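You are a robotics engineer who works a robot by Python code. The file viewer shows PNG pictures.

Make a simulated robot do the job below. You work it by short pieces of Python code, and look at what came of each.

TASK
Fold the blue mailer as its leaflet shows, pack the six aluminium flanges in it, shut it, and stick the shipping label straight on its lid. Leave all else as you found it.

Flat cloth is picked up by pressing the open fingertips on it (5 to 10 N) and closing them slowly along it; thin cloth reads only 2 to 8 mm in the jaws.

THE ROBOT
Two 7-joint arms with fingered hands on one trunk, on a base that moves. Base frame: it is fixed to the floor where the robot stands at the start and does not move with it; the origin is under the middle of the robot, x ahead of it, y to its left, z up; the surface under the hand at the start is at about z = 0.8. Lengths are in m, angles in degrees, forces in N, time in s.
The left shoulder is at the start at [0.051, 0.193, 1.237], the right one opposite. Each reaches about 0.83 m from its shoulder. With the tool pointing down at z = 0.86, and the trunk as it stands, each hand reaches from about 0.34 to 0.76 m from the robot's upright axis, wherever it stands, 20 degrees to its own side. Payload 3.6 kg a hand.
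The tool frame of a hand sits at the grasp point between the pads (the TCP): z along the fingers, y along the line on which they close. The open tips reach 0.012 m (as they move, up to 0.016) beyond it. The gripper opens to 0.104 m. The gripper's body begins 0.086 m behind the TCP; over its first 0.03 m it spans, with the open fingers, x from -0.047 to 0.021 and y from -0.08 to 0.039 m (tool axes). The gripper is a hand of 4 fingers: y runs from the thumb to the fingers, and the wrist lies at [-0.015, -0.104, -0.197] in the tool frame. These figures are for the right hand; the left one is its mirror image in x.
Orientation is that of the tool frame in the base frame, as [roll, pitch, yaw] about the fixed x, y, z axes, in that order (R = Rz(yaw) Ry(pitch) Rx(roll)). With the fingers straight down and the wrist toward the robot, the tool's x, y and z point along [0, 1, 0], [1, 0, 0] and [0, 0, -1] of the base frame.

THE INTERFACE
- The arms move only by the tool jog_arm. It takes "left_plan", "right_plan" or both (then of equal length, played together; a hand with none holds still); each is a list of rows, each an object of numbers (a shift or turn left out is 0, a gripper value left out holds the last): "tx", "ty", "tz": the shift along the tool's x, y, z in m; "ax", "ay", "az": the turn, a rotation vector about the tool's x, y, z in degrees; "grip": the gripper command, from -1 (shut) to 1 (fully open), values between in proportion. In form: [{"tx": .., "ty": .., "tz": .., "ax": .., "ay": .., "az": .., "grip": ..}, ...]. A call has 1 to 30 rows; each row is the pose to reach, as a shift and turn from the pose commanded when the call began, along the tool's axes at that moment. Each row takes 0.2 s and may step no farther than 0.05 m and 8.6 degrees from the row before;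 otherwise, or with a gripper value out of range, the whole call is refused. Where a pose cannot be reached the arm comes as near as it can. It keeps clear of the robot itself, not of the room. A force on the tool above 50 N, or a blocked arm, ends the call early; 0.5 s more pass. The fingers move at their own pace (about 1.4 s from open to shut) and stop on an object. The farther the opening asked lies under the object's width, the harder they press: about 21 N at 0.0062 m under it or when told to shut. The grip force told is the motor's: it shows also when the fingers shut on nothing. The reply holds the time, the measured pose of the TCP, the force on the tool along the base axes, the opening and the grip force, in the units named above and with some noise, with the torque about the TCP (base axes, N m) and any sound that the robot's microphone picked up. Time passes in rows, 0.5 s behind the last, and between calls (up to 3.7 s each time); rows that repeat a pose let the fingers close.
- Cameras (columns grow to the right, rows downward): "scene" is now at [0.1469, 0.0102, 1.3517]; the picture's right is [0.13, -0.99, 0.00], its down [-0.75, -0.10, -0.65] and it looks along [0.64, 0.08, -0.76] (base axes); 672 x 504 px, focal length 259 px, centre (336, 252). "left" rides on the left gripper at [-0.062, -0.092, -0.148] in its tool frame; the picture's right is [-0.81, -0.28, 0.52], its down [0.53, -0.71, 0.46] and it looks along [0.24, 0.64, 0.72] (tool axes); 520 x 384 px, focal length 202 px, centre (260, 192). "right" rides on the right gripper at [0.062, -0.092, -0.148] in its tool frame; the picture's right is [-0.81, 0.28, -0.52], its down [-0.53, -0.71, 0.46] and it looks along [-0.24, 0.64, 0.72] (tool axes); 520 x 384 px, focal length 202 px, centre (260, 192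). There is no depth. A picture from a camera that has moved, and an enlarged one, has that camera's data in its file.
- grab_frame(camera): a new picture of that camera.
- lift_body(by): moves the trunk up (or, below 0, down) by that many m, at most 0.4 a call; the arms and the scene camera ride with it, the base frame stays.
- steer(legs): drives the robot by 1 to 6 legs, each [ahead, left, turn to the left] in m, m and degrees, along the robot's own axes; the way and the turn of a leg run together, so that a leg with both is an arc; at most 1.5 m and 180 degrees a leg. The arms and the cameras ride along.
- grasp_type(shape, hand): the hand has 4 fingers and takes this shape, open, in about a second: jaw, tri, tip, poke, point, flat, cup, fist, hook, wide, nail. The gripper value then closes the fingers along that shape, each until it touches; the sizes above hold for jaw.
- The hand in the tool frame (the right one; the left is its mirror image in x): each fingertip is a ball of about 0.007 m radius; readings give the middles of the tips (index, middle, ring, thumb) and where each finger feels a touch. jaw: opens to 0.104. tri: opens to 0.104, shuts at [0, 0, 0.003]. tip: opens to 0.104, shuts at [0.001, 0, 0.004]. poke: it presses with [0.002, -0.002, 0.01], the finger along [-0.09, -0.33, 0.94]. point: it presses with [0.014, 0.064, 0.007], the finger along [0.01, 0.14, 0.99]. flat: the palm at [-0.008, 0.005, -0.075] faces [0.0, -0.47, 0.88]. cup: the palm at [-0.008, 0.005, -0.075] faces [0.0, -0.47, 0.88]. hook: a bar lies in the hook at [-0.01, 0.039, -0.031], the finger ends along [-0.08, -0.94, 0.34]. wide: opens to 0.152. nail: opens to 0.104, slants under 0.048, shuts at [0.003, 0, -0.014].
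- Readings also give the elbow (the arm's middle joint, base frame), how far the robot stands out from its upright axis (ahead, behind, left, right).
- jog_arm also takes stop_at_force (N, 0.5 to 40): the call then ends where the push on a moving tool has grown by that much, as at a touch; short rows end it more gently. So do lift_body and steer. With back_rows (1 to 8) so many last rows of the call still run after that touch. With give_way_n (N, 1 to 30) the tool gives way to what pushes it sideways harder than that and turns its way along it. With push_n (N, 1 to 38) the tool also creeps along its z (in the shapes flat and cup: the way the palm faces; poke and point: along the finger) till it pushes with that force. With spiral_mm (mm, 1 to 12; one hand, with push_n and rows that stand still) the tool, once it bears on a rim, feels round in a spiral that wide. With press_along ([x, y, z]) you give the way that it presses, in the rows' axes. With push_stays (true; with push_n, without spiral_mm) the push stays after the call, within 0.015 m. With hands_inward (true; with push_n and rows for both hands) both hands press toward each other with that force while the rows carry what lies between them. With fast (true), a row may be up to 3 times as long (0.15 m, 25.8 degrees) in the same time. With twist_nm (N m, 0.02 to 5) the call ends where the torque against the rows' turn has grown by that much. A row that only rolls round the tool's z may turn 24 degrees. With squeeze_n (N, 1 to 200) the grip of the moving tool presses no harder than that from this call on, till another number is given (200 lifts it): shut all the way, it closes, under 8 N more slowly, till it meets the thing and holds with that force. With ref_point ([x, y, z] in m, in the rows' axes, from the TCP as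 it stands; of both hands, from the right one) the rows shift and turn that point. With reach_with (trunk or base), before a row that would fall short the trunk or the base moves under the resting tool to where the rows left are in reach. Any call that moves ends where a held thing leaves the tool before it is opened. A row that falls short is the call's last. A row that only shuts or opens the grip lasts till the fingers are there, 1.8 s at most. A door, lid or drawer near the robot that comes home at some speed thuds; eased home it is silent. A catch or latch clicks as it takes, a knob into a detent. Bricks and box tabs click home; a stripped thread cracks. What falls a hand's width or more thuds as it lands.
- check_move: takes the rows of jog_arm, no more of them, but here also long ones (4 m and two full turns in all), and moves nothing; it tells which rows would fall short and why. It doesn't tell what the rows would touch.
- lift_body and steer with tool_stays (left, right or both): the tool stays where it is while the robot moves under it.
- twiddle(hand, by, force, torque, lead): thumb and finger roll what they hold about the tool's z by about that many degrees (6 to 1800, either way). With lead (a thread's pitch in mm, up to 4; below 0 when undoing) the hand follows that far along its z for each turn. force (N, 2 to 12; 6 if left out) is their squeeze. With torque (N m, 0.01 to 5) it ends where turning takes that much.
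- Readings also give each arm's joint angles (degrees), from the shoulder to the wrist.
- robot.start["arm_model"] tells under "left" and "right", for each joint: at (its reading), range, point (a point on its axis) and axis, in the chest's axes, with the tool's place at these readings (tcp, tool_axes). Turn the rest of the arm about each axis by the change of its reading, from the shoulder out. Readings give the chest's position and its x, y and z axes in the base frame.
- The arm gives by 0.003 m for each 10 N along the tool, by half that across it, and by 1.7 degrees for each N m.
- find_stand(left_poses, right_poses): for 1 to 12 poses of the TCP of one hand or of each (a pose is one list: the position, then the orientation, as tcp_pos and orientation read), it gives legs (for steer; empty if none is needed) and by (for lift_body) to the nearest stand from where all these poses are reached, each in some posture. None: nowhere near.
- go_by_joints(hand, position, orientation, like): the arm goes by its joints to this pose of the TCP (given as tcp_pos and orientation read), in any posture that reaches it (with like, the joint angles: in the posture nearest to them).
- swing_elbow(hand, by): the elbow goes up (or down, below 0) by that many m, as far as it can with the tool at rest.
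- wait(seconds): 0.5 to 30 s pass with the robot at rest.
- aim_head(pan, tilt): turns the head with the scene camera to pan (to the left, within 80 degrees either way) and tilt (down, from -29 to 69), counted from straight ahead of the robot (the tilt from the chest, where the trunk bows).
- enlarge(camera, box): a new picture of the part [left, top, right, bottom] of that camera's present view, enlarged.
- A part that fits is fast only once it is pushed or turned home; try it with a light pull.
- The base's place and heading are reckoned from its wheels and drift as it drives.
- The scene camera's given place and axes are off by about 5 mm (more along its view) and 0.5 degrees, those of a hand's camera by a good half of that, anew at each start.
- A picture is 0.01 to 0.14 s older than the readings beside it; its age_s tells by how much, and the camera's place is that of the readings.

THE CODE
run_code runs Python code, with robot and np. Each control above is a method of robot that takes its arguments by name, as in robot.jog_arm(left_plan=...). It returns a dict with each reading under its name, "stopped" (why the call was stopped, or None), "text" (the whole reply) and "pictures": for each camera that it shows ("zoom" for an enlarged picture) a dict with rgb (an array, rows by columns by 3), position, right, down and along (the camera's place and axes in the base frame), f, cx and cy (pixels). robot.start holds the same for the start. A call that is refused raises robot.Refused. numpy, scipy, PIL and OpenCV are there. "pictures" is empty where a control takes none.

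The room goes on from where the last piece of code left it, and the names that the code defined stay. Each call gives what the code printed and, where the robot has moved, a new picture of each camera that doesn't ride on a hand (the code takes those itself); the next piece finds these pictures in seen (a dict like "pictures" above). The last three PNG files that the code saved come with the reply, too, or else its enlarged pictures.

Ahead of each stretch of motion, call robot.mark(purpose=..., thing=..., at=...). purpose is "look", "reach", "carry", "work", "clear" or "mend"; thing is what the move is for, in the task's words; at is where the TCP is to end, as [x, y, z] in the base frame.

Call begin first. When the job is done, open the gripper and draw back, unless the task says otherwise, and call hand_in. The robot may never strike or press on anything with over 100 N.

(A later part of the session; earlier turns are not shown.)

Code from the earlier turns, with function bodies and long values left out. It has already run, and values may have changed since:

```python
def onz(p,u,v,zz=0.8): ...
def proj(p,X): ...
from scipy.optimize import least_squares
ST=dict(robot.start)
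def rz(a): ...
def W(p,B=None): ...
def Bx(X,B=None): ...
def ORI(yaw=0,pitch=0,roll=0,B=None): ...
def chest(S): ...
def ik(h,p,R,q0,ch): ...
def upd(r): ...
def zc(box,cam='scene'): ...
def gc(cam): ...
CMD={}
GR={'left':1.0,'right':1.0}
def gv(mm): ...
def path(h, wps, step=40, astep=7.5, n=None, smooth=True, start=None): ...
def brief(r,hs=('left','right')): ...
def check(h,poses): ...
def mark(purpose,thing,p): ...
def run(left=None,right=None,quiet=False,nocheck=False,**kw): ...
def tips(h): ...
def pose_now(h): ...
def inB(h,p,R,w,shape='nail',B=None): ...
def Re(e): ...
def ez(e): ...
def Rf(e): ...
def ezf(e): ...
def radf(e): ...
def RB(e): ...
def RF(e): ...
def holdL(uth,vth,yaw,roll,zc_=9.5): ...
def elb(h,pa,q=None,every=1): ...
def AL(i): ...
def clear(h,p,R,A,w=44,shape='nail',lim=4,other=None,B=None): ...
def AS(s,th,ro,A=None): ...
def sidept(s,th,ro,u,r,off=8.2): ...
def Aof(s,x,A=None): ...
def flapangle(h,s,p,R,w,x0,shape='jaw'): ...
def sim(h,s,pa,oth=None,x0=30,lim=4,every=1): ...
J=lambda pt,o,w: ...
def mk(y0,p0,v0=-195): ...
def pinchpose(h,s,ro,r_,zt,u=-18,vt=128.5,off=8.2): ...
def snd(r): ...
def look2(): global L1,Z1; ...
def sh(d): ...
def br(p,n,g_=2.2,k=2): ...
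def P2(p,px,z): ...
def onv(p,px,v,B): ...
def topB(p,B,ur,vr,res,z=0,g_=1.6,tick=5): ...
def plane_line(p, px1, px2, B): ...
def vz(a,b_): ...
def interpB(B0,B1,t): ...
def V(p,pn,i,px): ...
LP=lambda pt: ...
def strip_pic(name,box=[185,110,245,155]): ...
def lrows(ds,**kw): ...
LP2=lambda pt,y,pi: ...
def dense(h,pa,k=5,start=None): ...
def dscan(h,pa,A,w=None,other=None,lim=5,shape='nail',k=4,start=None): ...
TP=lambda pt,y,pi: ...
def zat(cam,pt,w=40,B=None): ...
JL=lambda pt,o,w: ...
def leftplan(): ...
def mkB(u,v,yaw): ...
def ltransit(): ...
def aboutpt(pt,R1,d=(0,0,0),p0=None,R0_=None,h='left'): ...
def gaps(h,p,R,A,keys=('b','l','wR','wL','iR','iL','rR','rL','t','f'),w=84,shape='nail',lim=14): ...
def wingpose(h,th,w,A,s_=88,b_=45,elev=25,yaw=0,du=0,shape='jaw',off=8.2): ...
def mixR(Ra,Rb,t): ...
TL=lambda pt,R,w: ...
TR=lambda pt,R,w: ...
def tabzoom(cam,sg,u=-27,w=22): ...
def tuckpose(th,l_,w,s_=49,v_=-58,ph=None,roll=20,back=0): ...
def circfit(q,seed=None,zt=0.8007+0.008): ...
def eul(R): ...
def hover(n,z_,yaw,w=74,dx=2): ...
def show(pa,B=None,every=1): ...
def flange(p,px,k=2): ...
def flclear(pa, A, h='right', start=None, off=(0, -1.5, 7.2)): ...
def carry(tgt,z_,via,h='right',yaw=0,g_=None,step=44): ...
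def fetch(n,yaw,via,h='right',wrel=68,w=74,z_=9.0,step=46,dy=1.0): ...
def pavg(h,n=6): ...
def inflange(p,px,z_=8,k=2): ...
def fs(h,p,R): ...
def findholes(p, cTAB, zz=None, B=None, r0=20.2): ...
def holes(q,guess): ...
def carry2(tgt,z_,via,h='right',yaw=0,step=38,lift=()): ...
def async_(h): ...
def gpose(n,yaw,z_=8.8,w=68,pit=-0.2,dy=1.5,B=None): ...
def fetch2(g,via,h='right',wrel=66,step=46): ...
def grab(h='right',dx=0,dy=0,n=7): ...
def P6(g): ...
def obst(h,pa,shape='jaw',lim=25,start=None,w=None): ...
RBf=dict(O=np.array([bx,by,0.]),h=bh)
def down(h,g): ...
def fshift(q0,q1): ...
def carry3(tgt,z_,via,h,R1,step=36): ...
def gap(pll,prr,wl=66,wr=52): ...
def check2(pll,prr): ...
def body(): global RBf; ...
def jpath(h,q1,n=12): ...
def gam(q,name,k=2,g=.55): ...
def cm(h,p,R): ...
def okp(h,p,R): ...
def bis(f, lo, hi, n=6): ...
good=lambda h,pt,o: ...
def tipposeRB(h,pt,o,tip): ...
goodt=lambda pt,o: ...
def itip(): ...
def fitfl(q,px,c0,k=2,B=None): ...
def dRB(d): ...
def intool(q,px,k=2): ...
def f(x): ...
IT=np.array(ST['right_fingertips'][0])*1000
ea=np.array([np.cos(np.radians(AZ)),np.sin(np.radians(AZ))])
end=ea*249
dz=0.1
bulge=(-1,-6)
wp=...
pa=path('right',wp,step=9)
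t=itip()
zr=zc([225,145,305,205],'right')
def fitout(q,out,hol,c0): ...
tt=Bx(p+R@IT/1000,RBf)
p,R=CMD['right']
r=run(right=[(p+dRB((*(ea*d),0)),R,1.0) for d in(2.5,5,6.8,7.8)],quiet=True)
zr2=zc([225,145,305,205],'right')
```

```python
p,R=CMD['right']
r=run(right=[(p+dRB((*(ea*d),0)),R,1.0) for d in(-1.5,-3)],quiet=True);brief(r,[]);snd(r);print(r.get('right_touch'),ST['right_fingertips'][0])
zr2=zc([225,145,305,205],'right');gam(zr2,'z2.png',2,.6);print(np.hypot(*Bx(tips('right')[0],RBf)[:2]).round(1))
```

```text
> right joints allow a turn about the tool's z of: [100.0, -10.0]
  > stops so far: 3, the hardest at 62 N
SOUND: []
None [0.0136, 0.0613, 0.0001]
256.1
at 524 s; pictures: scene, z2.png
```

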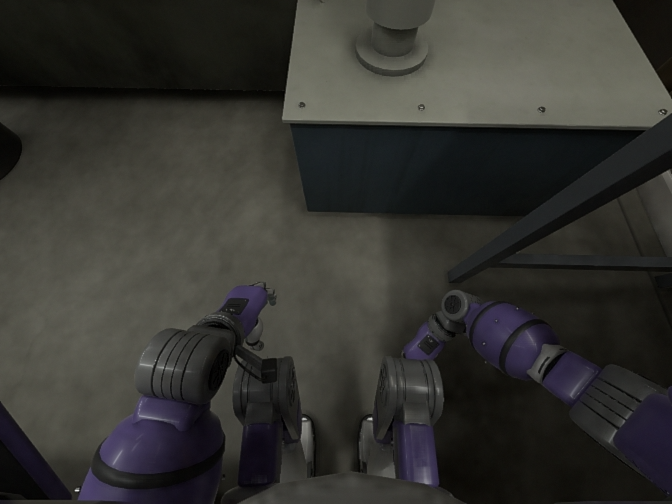

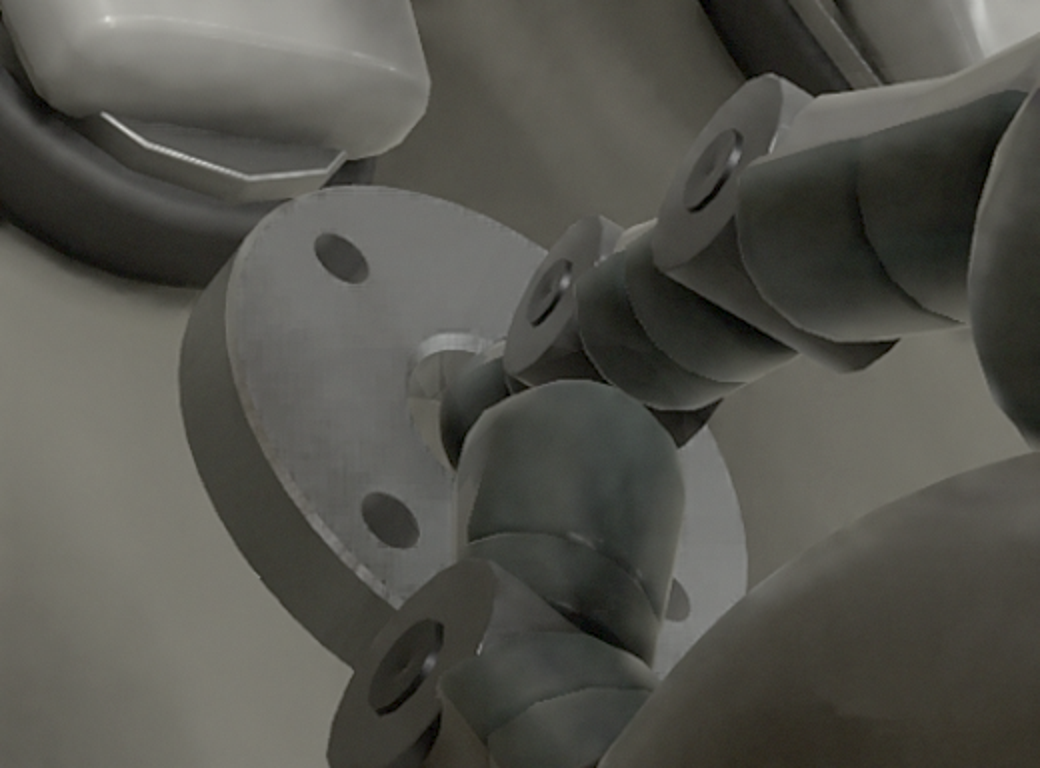

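```python
cF=fitout(zr2,[(238,265),(270,212),(345,185),(440,202),(540,246),(245,390),(305,495),(390,590),(712,435),(742,510),(746,590)],[(342,258),(390,520),(667,598)],[188,-168,99.])
async_('right');p,R=CMD['right'];print(itip())
AZ=float(np.degrees(np.arctan2(cF[1],cF[0])));ea=np.array([np.cos(np.radians(AZ)),np.sin(np.radians(AZ))])
out=[(p+dRB((0,0,5)),R,1.),(p+dRB((0,0,14)),R,1.),(p+dRB((*(ea*20),28)),R,1.),(p+dRB((*(ea*48),42)),R,1.)]
print(check('right',out))
RG=ORI(AZ,-78,0,RBf);pre=(W((*(ea*335),118),RBf),RG)
q=np.array(ST['right_joint angles'],float)
for x in out: q,e,P=ik('right',*x[:2],q,chest(ST))
q1,e,P=ik('right',*pre,np.r_[q[:6],q[6]+155],chest(ST));print(q.round(),q1.round(),e)
sv=ST['right_joint angles'];ST['right_joint angles']=list(q);jp,el=jpath('right',q1);ST['right_joint angles']=sv
for x in jp:
    N,C,Rr=inB('right',x[0],x[1],104,'jaw',RBf);fl=np.linalg.norm(C-cF,axis=1)-Rr-27
    print(Bx(x[0],RBf).round(),'to flange',fl.min().round(),'lowest',(C[:,2]-Rr).min().round(),'leg',(np.hypot(C[:,0]-477,C[:,1]+399)-Rr-25).min().round(),'knee',(np.linalg.norm(np.c_[C[:,0]-200,np.maximum(np.abs(C[:,1]+140)-55,0),C[:,2]-300],axis=1)-Rr-55).min().round())
```

```text
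[ 190.7 -169.3  100.2] r 255.0 [ 0.3  0.5  0.2 -0.6 -0.1  0.2 -0.4 -0.1 -0.1  0.1  0.2 -0.2 -0.3  0.1]
[ 190.  -170.8  102.2]
every row is in reach
[  50.   40.  -46.   71.   81.  -75. -134.] [ 54.  33. -47.  47.  81. -69.  28.] 0.0036176179323836087
[ 272. -241.  133.] to flange 30.0 lowest 118.0 leg 46.0 knee 44.0
[ 263. -246.  132.] to flange 28.0 lowest 120.0 leg 44.0 knee 49.0
[ 255. -250.  132.] to flange 26.0 lowest 110.0 leg 43.0 knee 57.0
[ 248. -250.  133.] to flange 26.0 lowest 101.0 leg 41.0 knee 67.0
[ 242. -249.  134.] to flange 26.0 lowest 92.0 leg 40.0 knee 73.0
[ 238. -246.  135.] to flange 28.0 lowest 84.0 leg 40.0 knee 67.0
[ 235. -242.  136.] to flange 32.0 lowest 76.0 leg 39.0 knee 67.0
[ 235. -237.  135.] to flange 37.0 lowest 70.0 leg 39.0 knee 73.0
[ 237. -232.  133.] to flange 43.0 lowest 64.0 leg 39.0 knee 69.0
[ 240. -228.  130.] to flange 50.0 lowest 60.0 leg 39.0 knee 64.0
[ 245. -224.  125.] to flange 57.0 lowest 56.0 leg 39.0 knee 63.0
[ 251. -222.  118.] to flange 65.0 lowest 52.0 leg 40.0 knee 69.0
at 524 s; pictures: scene
```

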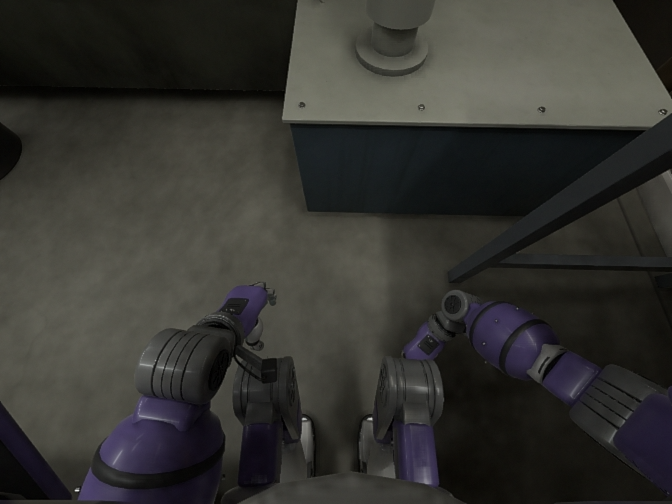

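```python
ps=gc('scene');print('leg foot',Bx(onz(ps,897/2,548/2,0),RBf).round(),Bx(onz(ps,900/2,565/2,0),RBf).round())
mark('mend','fallen aluminium flange',W((*(ea*278),97),RBf))
r=run(right=out,quiet=True);brief(r,[]);snd(r)
zo=zat('right',cF,90,RBf);gam(zo,'z2.png',1,.6)
assert not r['stopped'] and 'thud' not in r['text']
r=upd(robot.go_by_joints(hand='right',position=list(pre[0]),orientation=list(eul(RG)),like=[float(x) for x in q1]));brief(r,[]);snd(r)
r=upd(robot.grasp_type(shape='tri',hand='right'));GR['right']=1.0;brief(r,[]);body();async_('right');print(ST['right_joint angles'])
pr=gc('right');gam(pr,'r.png');gam(gc('scene'),'s.png')
```

```text
leg foot [ 508. -383.    0.] [ 478. -383.    0.]
  > right joints allow a turn about the tool's z of: [100.0, -150.0]
  > stops so far: 3, the hardest at 62 N
SOUND: []
  > stops so far: 3, the hardest at 62 N
SOUND: []
  > stops so far: 3, the hardest at 62 N
base TAB [-458.   84.] chest [150.   1. 789.] bow 47.6 out [0.442, 0.29, 0.263, 0.437] travel [-0.003, 0.533] L [314. 141. 338.] R [ 250. -222.  118.] elbows [-38. 207. 534.] [ 213. -338.  504.]
[53.1, 32.2, -44.8, 46.0, 79.7, -69.8, 27.3]
at 530 s; pictures: scene, z2.png, r.png, s.png
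```

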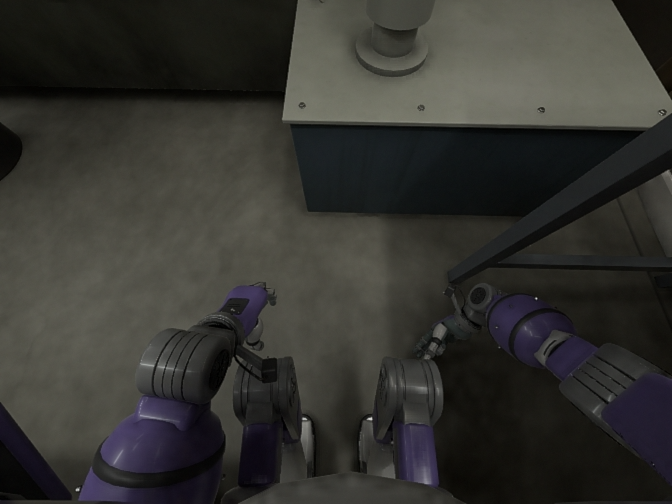

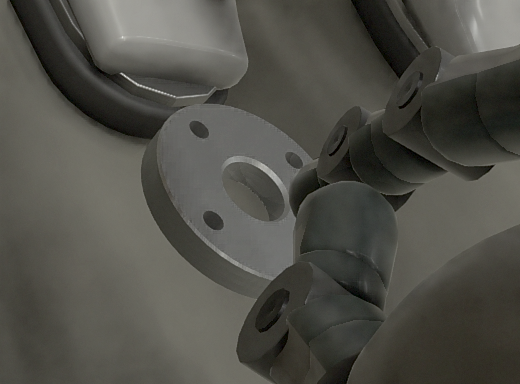

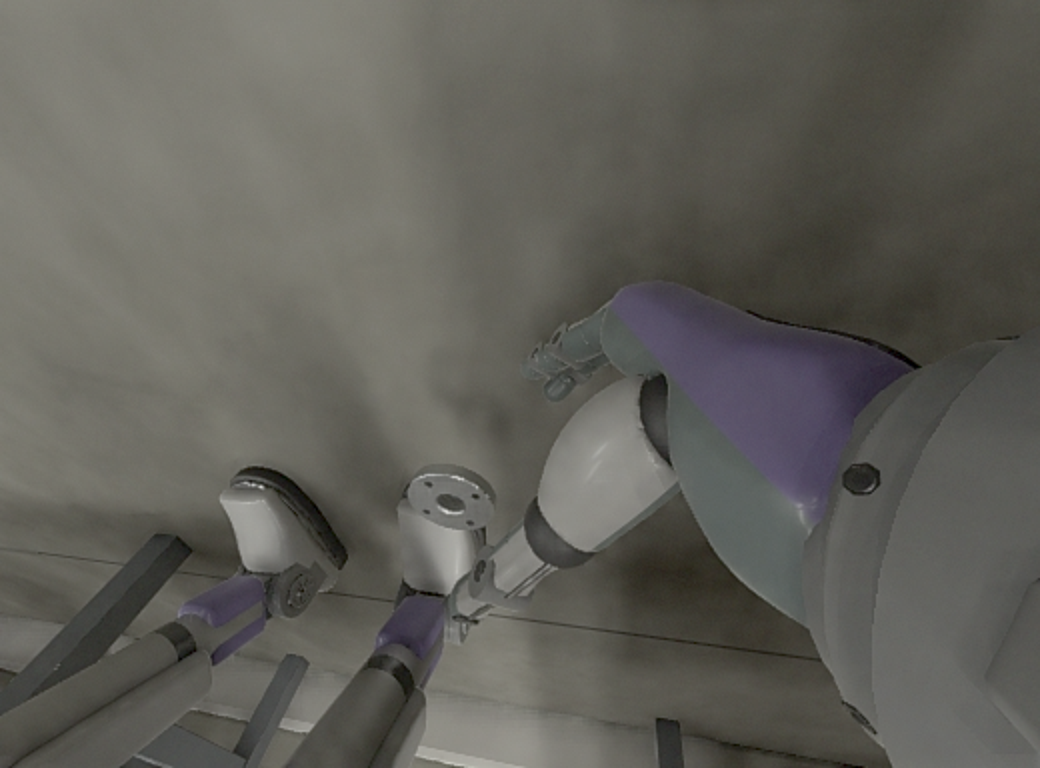

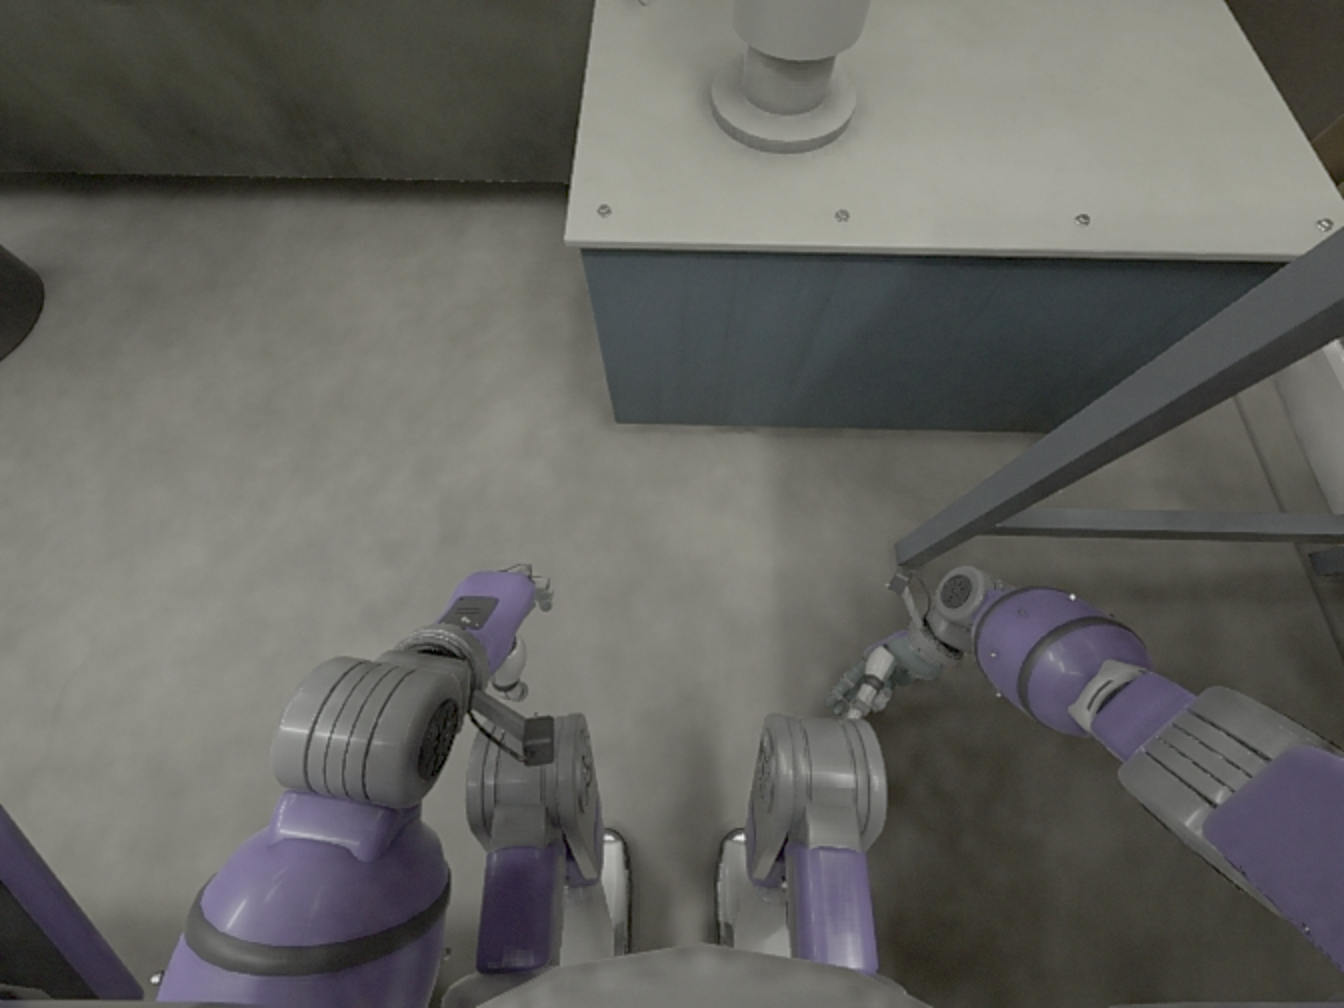

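```python
zq=zc([195,225,255,269.3],'right');gam(zq,'z.png',2,.6)
print(proj(zq,W(cF,RBf))*2)
```

```text
[494.3588 439.969 ]
at 530 s; pictures: z.png
```

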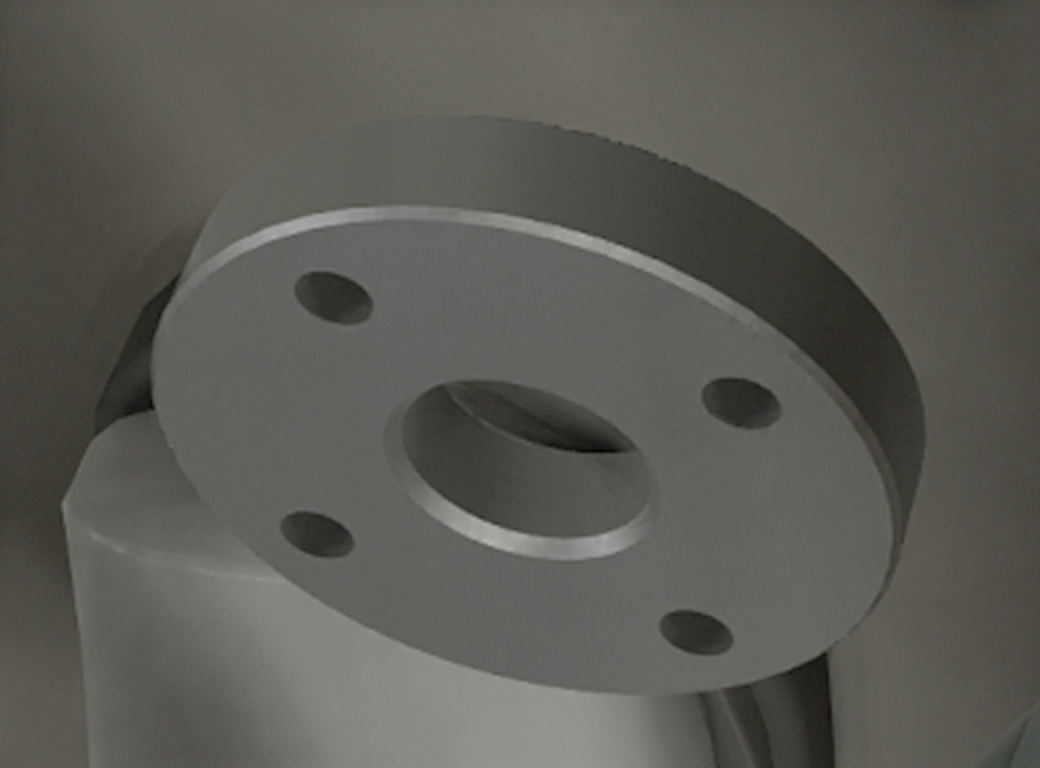

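```python
hp=[(0,(334,298)),(1,(741,403)),(2,(696,633)),(3,(317,535))]
c1_=fitfl(zq,hp,cF);print(np.hypot(*c1_[:2]))
for z_ in(.098,.0995,.101):
    c=np.mean([Bx(onz(zq,u/2,v/2,z_),RBf) for _,(u,v) in hp],0);print(c.round(1),np.hypot(*c[:2]).round(1))
print(Bx(CMD['right'][0],RBf),Bx(ST['right_tcp_pos'],RBf),Bx(pose_now('right')[0],RBf))
cG=np.mean([Bx(onz(zq,u/2,v/2,.0992),RBf) for _,(u,v) in hp],0);cG=(cG+cF)/2;cG[2]=99.3
AZ=float(np.degrees(np.arctan2(cG[1],cG[0])));ea=np.array([np.cos(np.radians(AZ)),np.sin(np.radians(AZ))]);RG=ORI(AZ,-78,0,RBf)
pa=[(W((*(ea*r_),z_),RBf),RG,gv(w)) for r_,z_,w in((325,110,70),(315,103,40),(305,98,28),(300,97,28))]
print(check('right',pa))
```

```text
[ 185.1 -169.5   98.7    0.5] [-0.4 -0.5 -0.3  0.6  0.2  0.5  0.6 -0.6]
251.00241483190825
[ 184.2 -169.1   98. ] 250.0
[ 186.3 -170.    99.5] 252.3
[ 188.4 -171.   101. ] 254.5
[ 249.458  -221.709   117.6483] [ 249.7392 -221.7268  118.1   ] [ 249.1461 -221.8016  117.2004]
every row is in reach
at 530 s; pictures: scene
```

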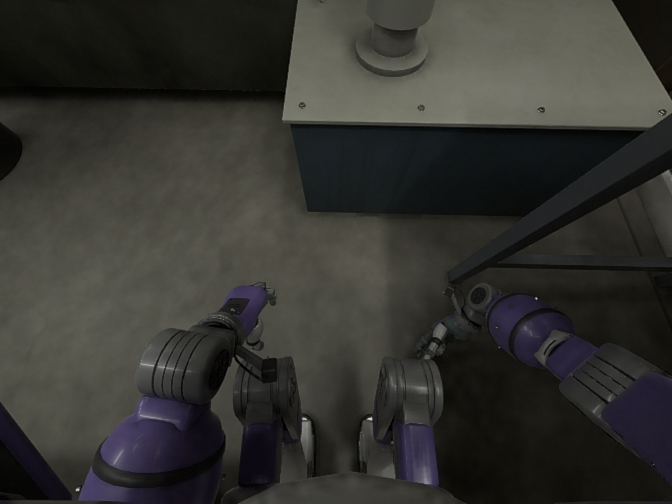

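```python
r=run(right=pa+[pa[-1]]*2,quiet=True,squeeze_n=10);brief(r,[]);print(ST['right_fingertips'],ST['right_grip_width'],r.get('right_touch'))
print([Bx(t,RBf).round(1) for t in tips('right')],[np.hypot(*Bx(t,RBf)[:2]).round(1) for t in tips('right')])
print('min r',bis(lambda r_:check('right',[(W((*(ea*r_),97),RBf),RG,0)]).startswith('every'),262,290,6))
zq=zc([200,180,310,261.2],'right');gam(zq,'z.png',2,.6)
```

```text
> right joints allow a turn about the tool's z of: [40.0, -30.0]
  > stops so far: 3, the hardest at 62 N
[[0.0093, 0.0206, 0.0048], [-0.0088, 0.0204, 0.0039], [-0.0242, -0.0082, -0.0558], [-0.0002, -0.0214, 0.0019]] 0.0297 None
[array([ 230.2, -195.8,   75.8]), array([ 218.7, -209.8,   76.3]), array([ 247.5, -256. ,  117. ]), array([ 219.6, -198.5,  117.5])] [np.float64(302.2), np.float64(303.1), np.float64(356.1), np.float64(296.0)]
min r 269.9
at 531 s; pictures: scene, z.png
```

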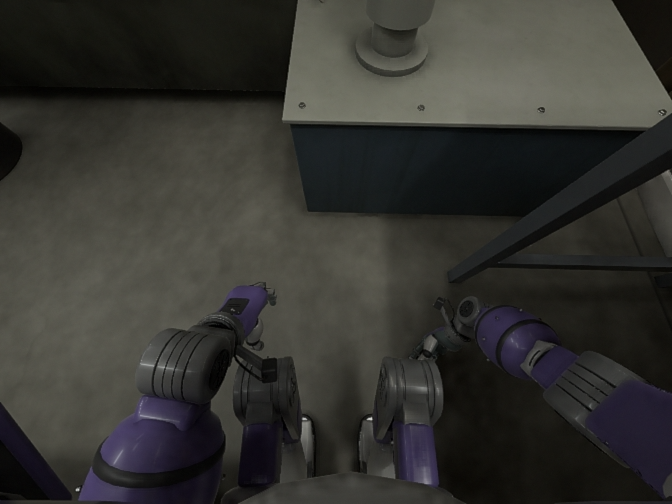

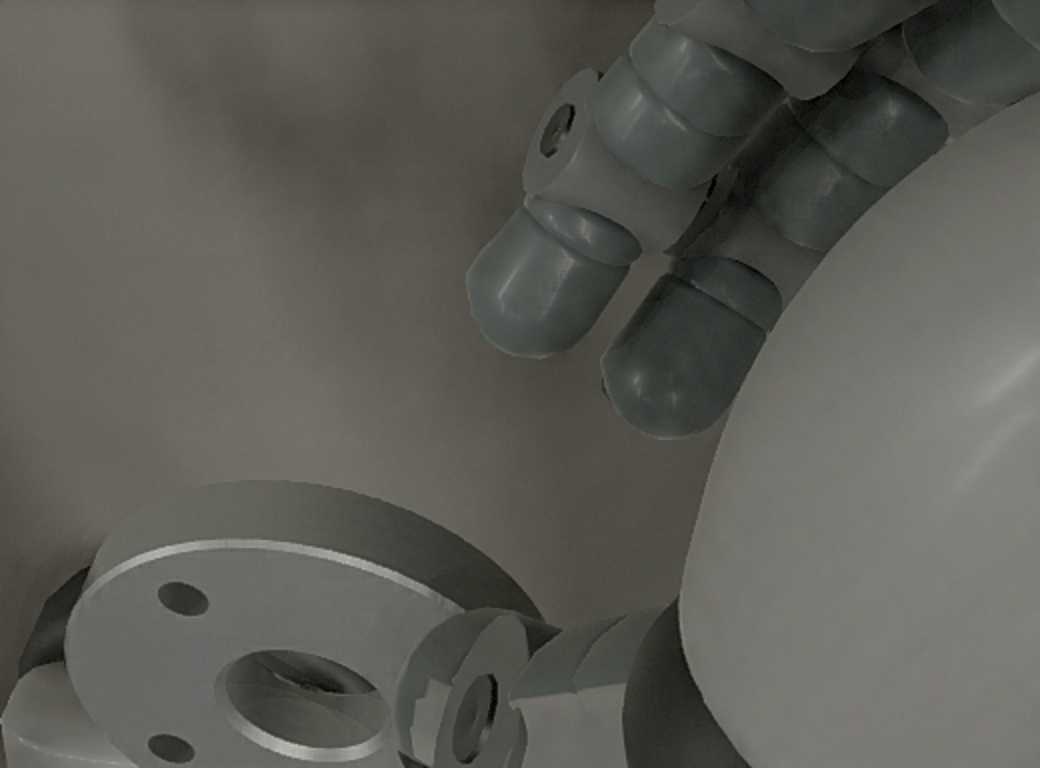

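```python
p,R=pose_now('right');P_=[Bx(onz(zq,u/2,v/2,.0993),RBf) for u,v in[(184,598),(171,748),(305,705)]];print(np.round(P_,1),np.hypot(*P_[2][:2]),Bx(p,RBf),np.hypot(*Bx(p,RBf)[:2]),'in tool',((W(P_[2],RBf)-p)@R*1000).round(1))
pa=[(W((*(ea*r_),z_),RBf),RG,gv(28)) for r_,z_ in((291,98),(282,99),(276,99),(272.5,99))]
r=run(right=pa,quiet=True);brief(r,[]);snd(r);print(r.get('right_touch'),[np.hypot(*Bx(t,RBf)[:2]).round(1) for t in tips('right')])
zq=zc([200,180,310,261.2],'right');gam(zq,'z.png',2,.6)
```

```text
[[ 203.8 -159.8   99.3]
 [ 176.5 -151.2   99.3]
 [ 186.2 -169.4   99.3]] 251.75862877370702 [ 223.3797 -201.3303   96.9659] 300.71975510858715 in tool [ -1.2 -12.5  47.4]
  > right joints allow a turn about the tool's z of: [0.0, -10.0]
  > stops so far: 3, the hardest at 62 N
SOUND: []
None [np.float64(273.2), np.float64(273.8), np.float64(326.2), np.float64(265.4)]
at 532 s; pictures: scene, z.png
```

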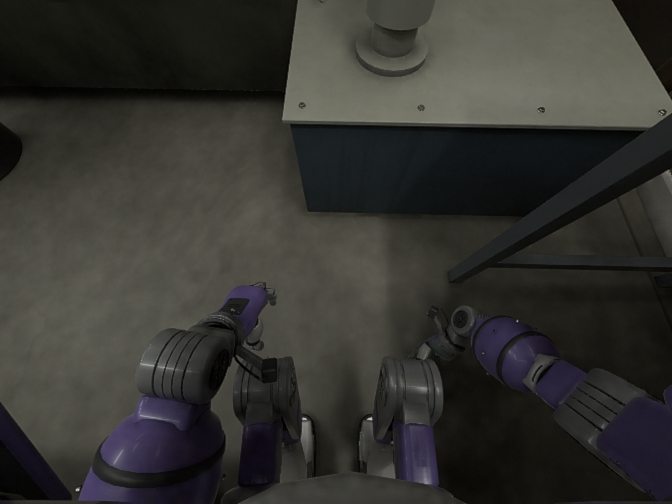

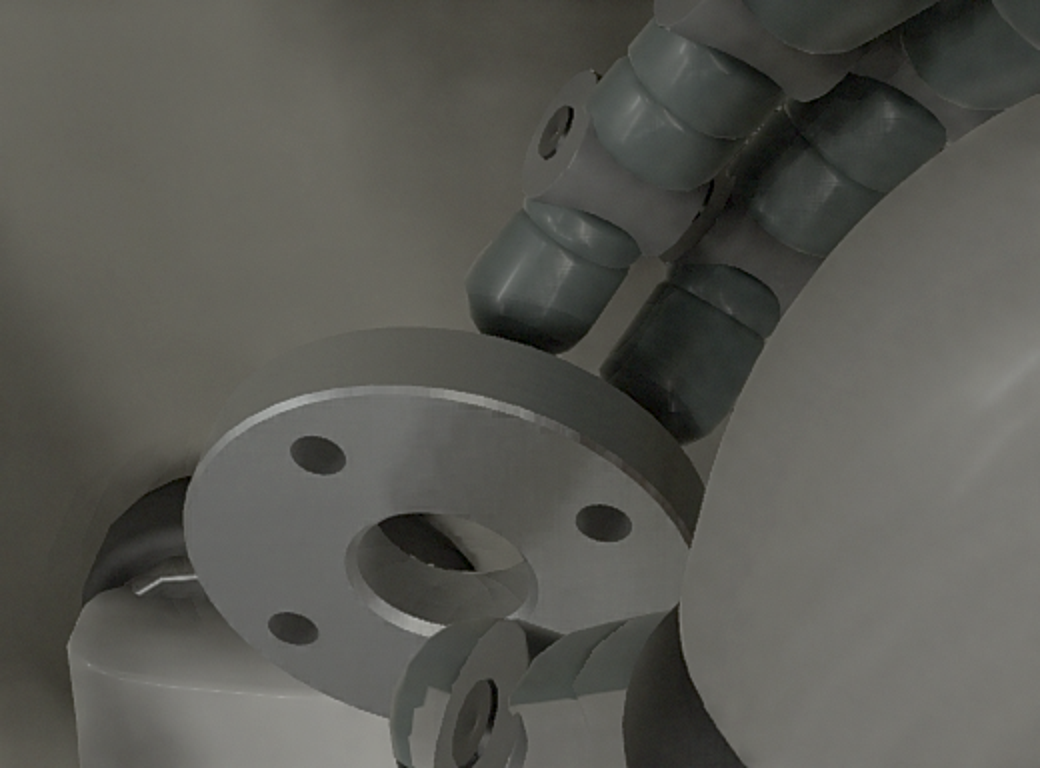

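```python
p,R=pose_now('right');c=fitfl(zq,[(0,(318,455)),(1,(604,523)),(3,(293,628))],cG);d=((W(c,RBf)-p)@R*1000);print('top centre in tool',d.round(1),np.hypot(*c[:2]))
assert 16<d[2]<25 and abs(d[0])<4
p,R=CMD['right']
r=upd(robot.jog_arm(right_plan=[{'grip':-1}],squeeze_n=10));GR['right']=-1;brief(r,[]);snd(r);print(ST['right_grip_width'],ST['right_finger_force'],ST['right_fingertips'],r.get('right_touch'),ST['right_contact_force'])
zq=zc([200,180,310,261.2],'right');gam(zq,'z.png',2,.6)
```

```text
[ 185.9 -170.3   98.3    6.8] [ 0.2 -0.5 -0.2  0.2  0.1  0.3]
top centre in tool [-0.9 -5.4 19.9] 252.144774710645
  > right joints allow a turn about the tool's z of: [50.0, -40.0]
  > stops so far: 3, the hardest at 62 N
SOUND: []
0.0059 9.9 [[0.0092, 0.008, 0.0046], [-0.0083, 0.0074, 0.0034], [-0.0248, -0.0068, -0.0568], [0.0001, -0.012, 0.0026]] [[0.0082, 0.0028, 0.0029], [-0.0076, 0.0023, 0.0031], None, [0.0003, -0.0055, 0.0024]] [0.3, -0.3, 0.6]
at 534 s; pictures: scene, z.png
```

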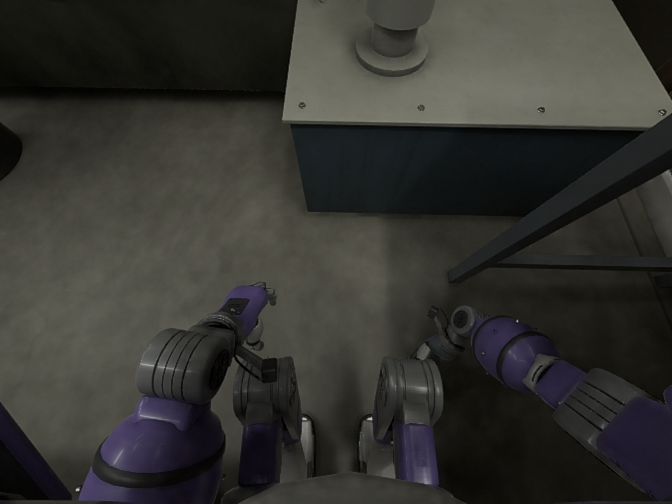

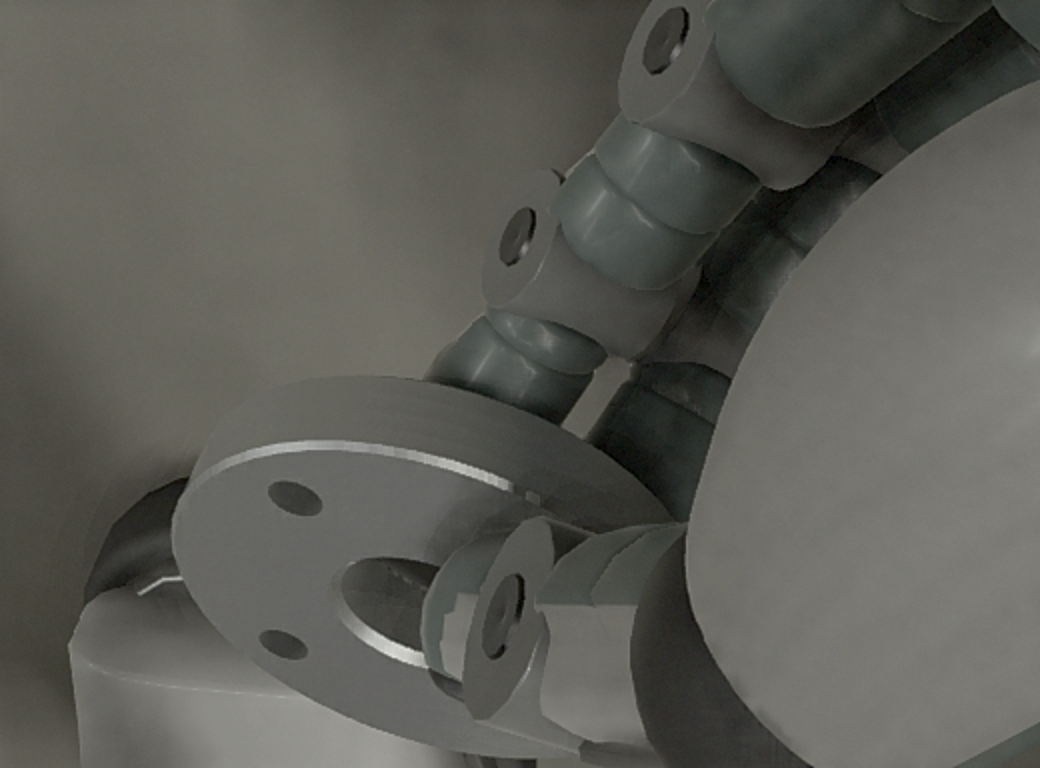

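```python
p,R=CMD['right']
out=[(p+dRB((*(ea*a),b_)),R,-1) for a,b_ in((1,5),(4,14),(18,26),(42,40),(58,55))]
print(check('right',out))
q=np.array(ST['right_joint angles'],float)
for x in out: q,e,P=ik('right',*x[:2],q,chest(ST))
GT=(W((365,-135,322),RBf),ORI(0,0,0,RBf));q1,e,P=ik('right',*GT,np.array([8,5,-10,135,-5,-72,6.]),chest(ST));print(q.round(),q1.round(),e,Bx(P[3],RBf).round())
sv=ST['right_joint angles'];ST['right_joint angles']=list(q);jp,el=jpath('right',q1);ST['right_joint angles']=sv
def heldpts(p,R,B):
    th=np.linspace(0,2*np.pi,12,endpoint=False);return Bx(p+np.c_[27*np.cos(th)-1,np.full(12,-1.5),27*np.sin(th)+21]/1000@R.T,B)
for x,e_ in zip(jp,el):
    N,C,Rr=inB('right',x[0],x[1],8,'jaw',RBf);C=np.r_[C,heldpts(x[0],x[1],RBf)];Rr=np.r_[Rr,np.full(12,4)]
    print(Bx(x[0],RBf).round(),e_,'leg',(np.hypot(C[:,0]-490,C[:,1]+400)-Rr-22).min().round(),'knee',(np.linalg.norm(np.c_[C[:,0]-200,np.maximum(np.abs(C[:,1]+140)-55,0),C[:,2]-300],axis=1)-Rr-55).min().round())
```

```text
every row is in reach
[ 47.  40. -43.  64.  79. -72.  38.] [  6.   4. -12. 137. -13. -59.  13.] 0.0004795213295607358 [ -23. -208.  523.]
[ 235. -187.  150.] [ 168. -365.  513.] leg 89.0 knee 61.0
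[ 230. -156.  150.] [ 153. -352.  505.] leg 119.0 knee 40.0
[ 230. -127.  152.] [ 136. -338.  499.] leg 149.0 knee 26.0
[ 236. -101.  158.] [ 118. -325.  494.] leg 176.0 knee 19.0
[246. -79. 167.] [ 100. -311.  491.] leg 199.0 knee 14.0
[261. -63. 179.] [  82. -297.  490.] leg 218.0 knee 13.0
[279. -54. 195.] [  63. -282.  491.] leg 233.0 knee 18.0
[299. -53. 215.] [  45. -268.  494.] leg 244.0 knee 27.0
[319. -61. 237.] [  27. -253.  499.] leg 252.0 knee 40.0
[338. -77. 262.] [  10. -238.  505.] leg 257.0 knee 54.0
[ 354. -102.  291.] [  -7. -223.  513.] leg 247.0 knee 70.0
[ 365. -135.  322.] [ -23. -208.  523.] leg 223.0 knee 85.0
at 534 s; pictures: scene
```

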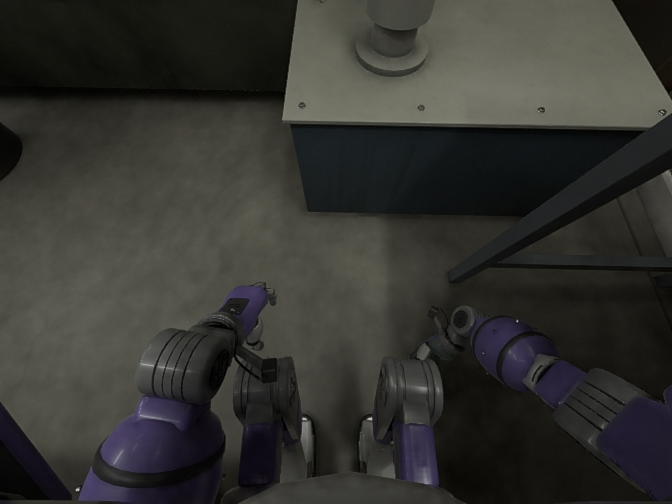

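```python
pa=out[:3]+path('right',[(W((250,-205,150),RBf),ORI(AZ+6,-68,0,RBf),-1),(W((350,-165,230),RBf),ORI(-12,-25,0,RBf),-1)],start=out[2],step=36)
print(len(pa),check('right',pa));m=[]
for x in pa:
    N,C,Rr=inB('right',x[0],x[1],8,'jaw',RBf);C=np.r_[C,heldpts(x[0],x[1],RBf)];Rr=np.r_[Rr,np.full(12,4)]
    m.append(((np.hypot(C[:,0]-490,C[:,1]+400)-Rr-22).min().round(),(np.linalg.norm(np.c_[C[:,0]-200,np.maximum(np.abs(C[:,1]+140)-55,0),C[:,2]-300],axis=1)-Rr-55).min().round()))
print(np.min(m,0));assert np.min(m)>30
mark('mend','fallen aluminium flange',pa[-1][0])
r=run(right=pa,quiet=True);brief(r,[]);snd(r);print(ST['right_grip_width'],ST['right_finger_force'],r.get('right_touch'));body()
zq=zc([200,180,310,261.2],'right');gam(zq,'z.png',2,.6)
jp,el=jpath('right',q1);m=[]
for x in jp:
    N,C,Rr=inB('right',x[0],x[1],8,'jaw',RBf);C=np.r_[C,heldpts(x[0],x[1],RBf)];Rr=np.r_[Rr,np.full(12,4)]
    m.append((np.linalg.norm(np.c_[C[:,0]-200,np.maximum(np.abs(C[:,1]+140)-55,0),C[:,2]-300],axis=1)-Rr-55).min().round())
print(m)
```

```text
12 every row is in reach
[89. 61.]
  > right joints allow a turn about the tool's z of: [60.0, -230.0]
  > stops so far: 3, the hardest at 62 N
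SOUND: []
0.006 10.0 [[0.0092, 0.0029, 0.003], [-0.0091, 0.0018, 0.0032], None, [0.0002, -0.0066, 0.0025]]
base TAB [-458.   84.] chest [151.   0. 791.] bow 47.6 out [0.442, 0.29, 0.263, 0.476] travel [-0.003, 0.533] L [315. 142. 337.] R [ 351. -166.  230.] elbows [-37. 206. 536.] [ 180. -402.  542.]
[np.float64(79.0), np.float64(79.0), np.float64(80.0), np.float64(82.0), np.float64(86.0), np.float64(91.0), np.float64(94.0), np.float64(97.0), np.float64(98.0), np.float64(97.0), np.float64(94.0), np.float64(88.0)]
at 537 s; pictures: scene, z.png
```

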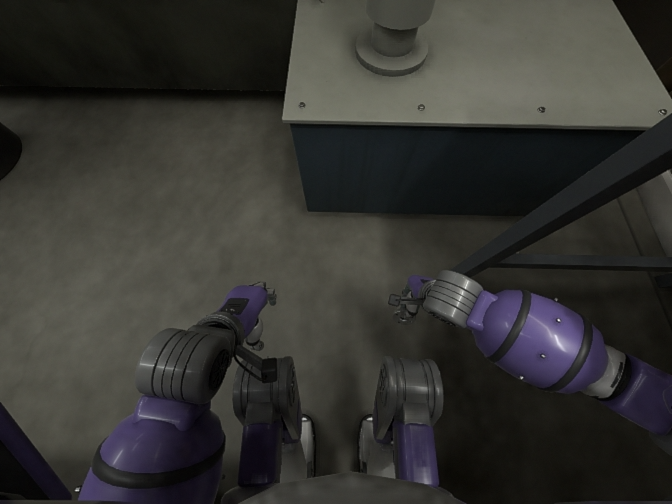

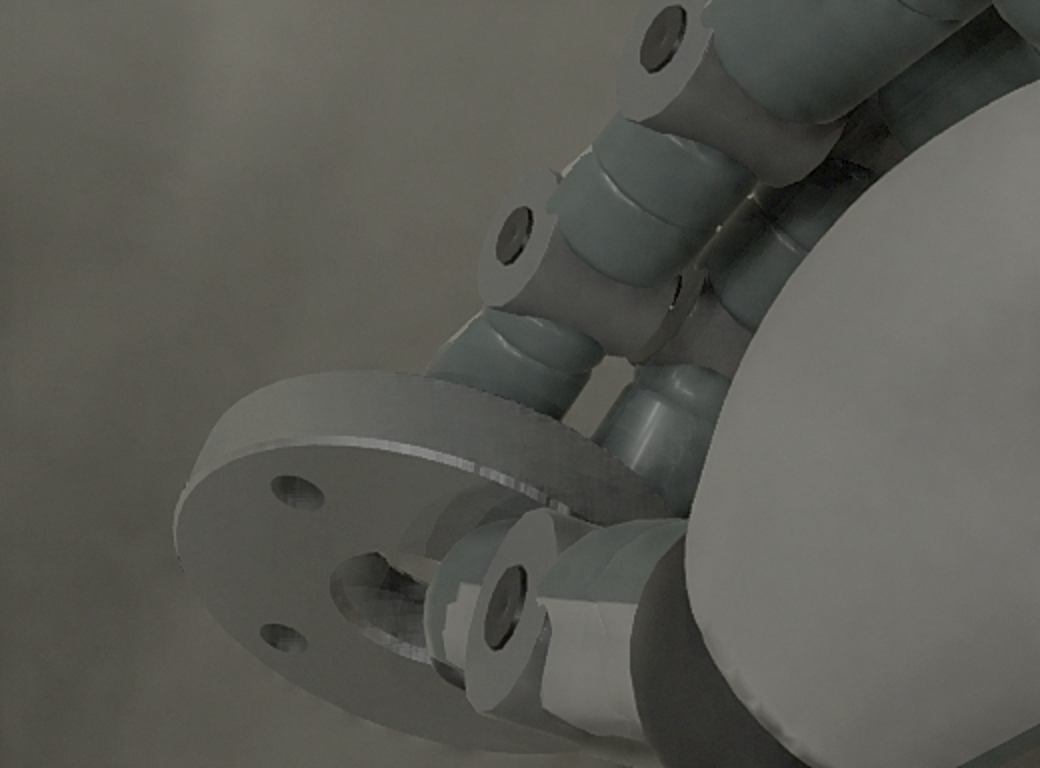

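```python
r=upd(robot.go_by_joints(hand='right',position=list(GT[0]),orientation=list(eul(GT[1])),like=[float(x) for x in q1]));brief(r,[]);snd(r);body()
for by in(.13,.13,.27):
    if r['stopped'] or ST['stands out'][3]>.305 or ST['stands out'][2]>.305 or ST['right_finger_force']<5: break
    r=upd(robot.lift_body(by=by));brief(r,[]);body()
print(ST['right_grip_width'],ST['right_finger_force'],r.get('right_touch'));async_('left');async_('right')
zq=zc([200,180,310,261.2],'right');gam(zq,'z.png',2,.8)
```

```text
Traceback (most recent call last):
  File "code337", line 1, in <module>
    r=upd(robot.go_by_joints(hand='right',position=list(GT[0]),orientation=list(eul(GT[1])),like=[float(x) for x in q1]));brief(r,[]);snd(r);body()
          ~~~~~~~~~~~~~~~~~~^^^^^^^^^^^^^^^^^^^^^^^^^^^^^^^^^^^^^^^^^^^^^^^^^^^^^^^^^^^^^^^^^^^^^^^^^^^^^^^^^^^^^^^^^^^^
Refused: it found no way there; nothing moved
at 537 s; pictures: scene
```

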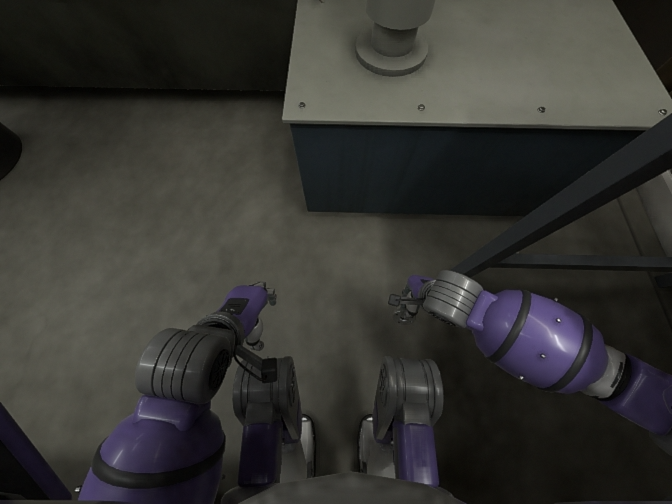

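```python
async_('right');GT=(W((372,-130,318),RBf),ORI(0,0,0,RBf),-1)
pa=path('right',[GT],step=34);print(check('right',pa))
r=upd(robot.swing_elbow(hand='right',by=-0.05));brief(r,[]);body();async_('right')
pa=path('right',[GT],step=34)
r=run(right=pa,quiet=True);brief(r,[]);body();print(ST['right_joint angles'],ST['right_finger_force'])
```

```text
every row is in reach
  > stops so far: 3, the hardest at 62 N
base TAB [-458.   84.] chest [151.   0. 791.] bow 47.6 out [0.442, 0.29, 0.263, 0.38] travel [-0.003, 0.533] L [315. 142. 337.] R [ 352. -166.  231.] elbows [-39. 207. 535.] [  83. -310.  495.]
  > right joints allow a turn about the tool's z of: [10.0, -310.0]
  > stops so far: 3, the hardest at 62 N
base TAB [-458.   84.] chest [151.   0. 791.] bow 47.6 out [0.442, 0.29, 0.263, 0.392] travel [-0.003, 0.533] L [315. 142. 337.] R [ 373. -130.  317.] elbows [-39. 207. 535.] [  36. -321.  521.]
[16.0, 26.6, -27.8, 134.9, -19.0, -66.0, 42.3] 9.9
at 540 s; pictures: scene
```

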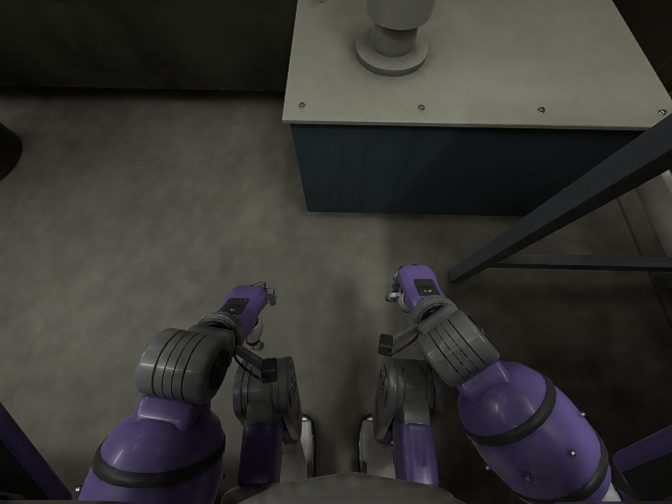

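```python
async_('right');p,R=CMD['right']
for q0 in([8,8,-13,135,-10,-62,18.],[10,12,-16,135,-12,-62,24.]):
    q1,e,P=ik('right',p,R,np.array(q0),chest(ST));print(q1.round(),Bx(P[3],RBf).round())
    try:
        r=upd(robot.go_by_joints(hand='right',position=list(p),orientation=list(eul(R)),like=[float(x) for x in q1]));brief(r,[]);snd(r);body();break
    except robot.Refused as ex: print('refused',ex)
print(ST['right_joint angles'],ST['right_finger_force'])
```

```text
[  8.   7. -15. 135. -15. -59.  18.] [ -11. -223.  519.]
  > stops so far: 3, the hardest at 62 N
SOUND: []
base TAB [-458.   84.] chest [151.   0. 791.] bow 47.6 out [0.442, 0.29, 0.263, 0.309] travel [-0.003, 0.533] L [315. 142. 337.] R [ 373. -131.  317.] elbows [-39. 207. 535.] [  -2. -247.  515.]
[9.7, 11.6, -17.2, 134.8, -15.9, -60.9, 23.7] 9.6
at 541 s; pictures: scene
```

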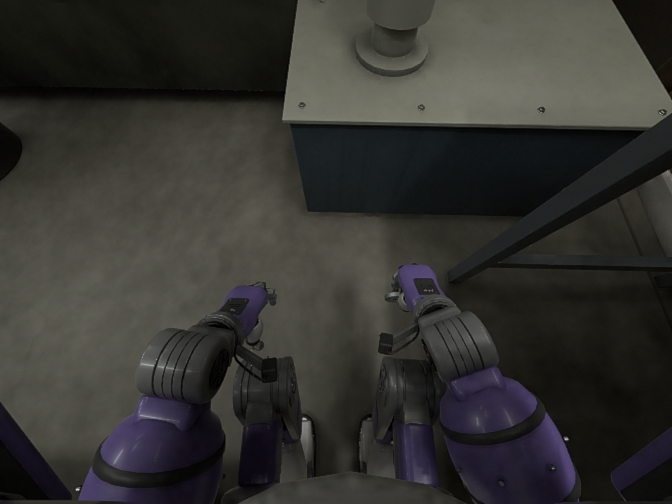

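```python
for by in(.14,.11,.14,.135):
    r=upd(robot.lift_body(by=by));brief(r,[]);body()
    if r['stopped'] or ST['stands out'][3]>.325 or ST['stands out'][2]>.315 or ST['right_finger_force']<5: break
print(ST['right_grip_width'],ST['right_finger_force'],r.get('right_touch'));async_('left');async_('right')
zq=zc([200,180,310,261.2],'right');gam(zq,'z.png',2,.8)
```

```text
> stops so far: 3, the hardest at 62 N
base TAB [-458.   84.] chest [113.   1. 922.] bow 42.8 out [0.419, 0.299, 0.26, 0.26] travel [-0.143, 0.393] L [314. 143. 477.] R [ 374. -131.  456.] elbows [-35. 201. 638.] [ -14. -199.  631.]
  > stops so far: 3, the hardest at 62 N
base TAB [-458.   84.] chest [  82.   -0. 1036.] bow 36.6 out [0.419, 0.291, 0.262, 0.26] travel [-0.253, 0.283] L [313. 142. 586.] R [ 373. -130.  568.] elbows [-32. 205. 742.] [ -21. -180.  734.]
  > stops so far: 3, the hardest at 62 N
base TAB [-458.   84.] chest [  57.   -0. 1168.] bow 28.9 out [0.419, 0.26, 0.266, 0.312] travel [-0.393, 0.143] L [314. 143. 726.] R [ 372. -131.  706.] elbows [-26. 215. 862.] [   4. -250.  862.]
  > stops so far: 3, the hardest at 62 N
base TAB [-458.   84.] chest [  -7.   -2. 1309.] bow 9.0 out [0.417, 0.26, 0.274, 0.274] travel [-0.528, 0.008] L [314. 142. 860.] R [ 372. -131.  840.] elbows [-25. 220. 994.] [ -10. -218.  995.]
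0.0055 10.5 [[0.0089, 0.0029, 0.0027], [-0.0092, 0.0029, 0.0031], None, [-0.0007, -0.0057, 0.0026]]
at 550 s; pictures: scene, z.png
```

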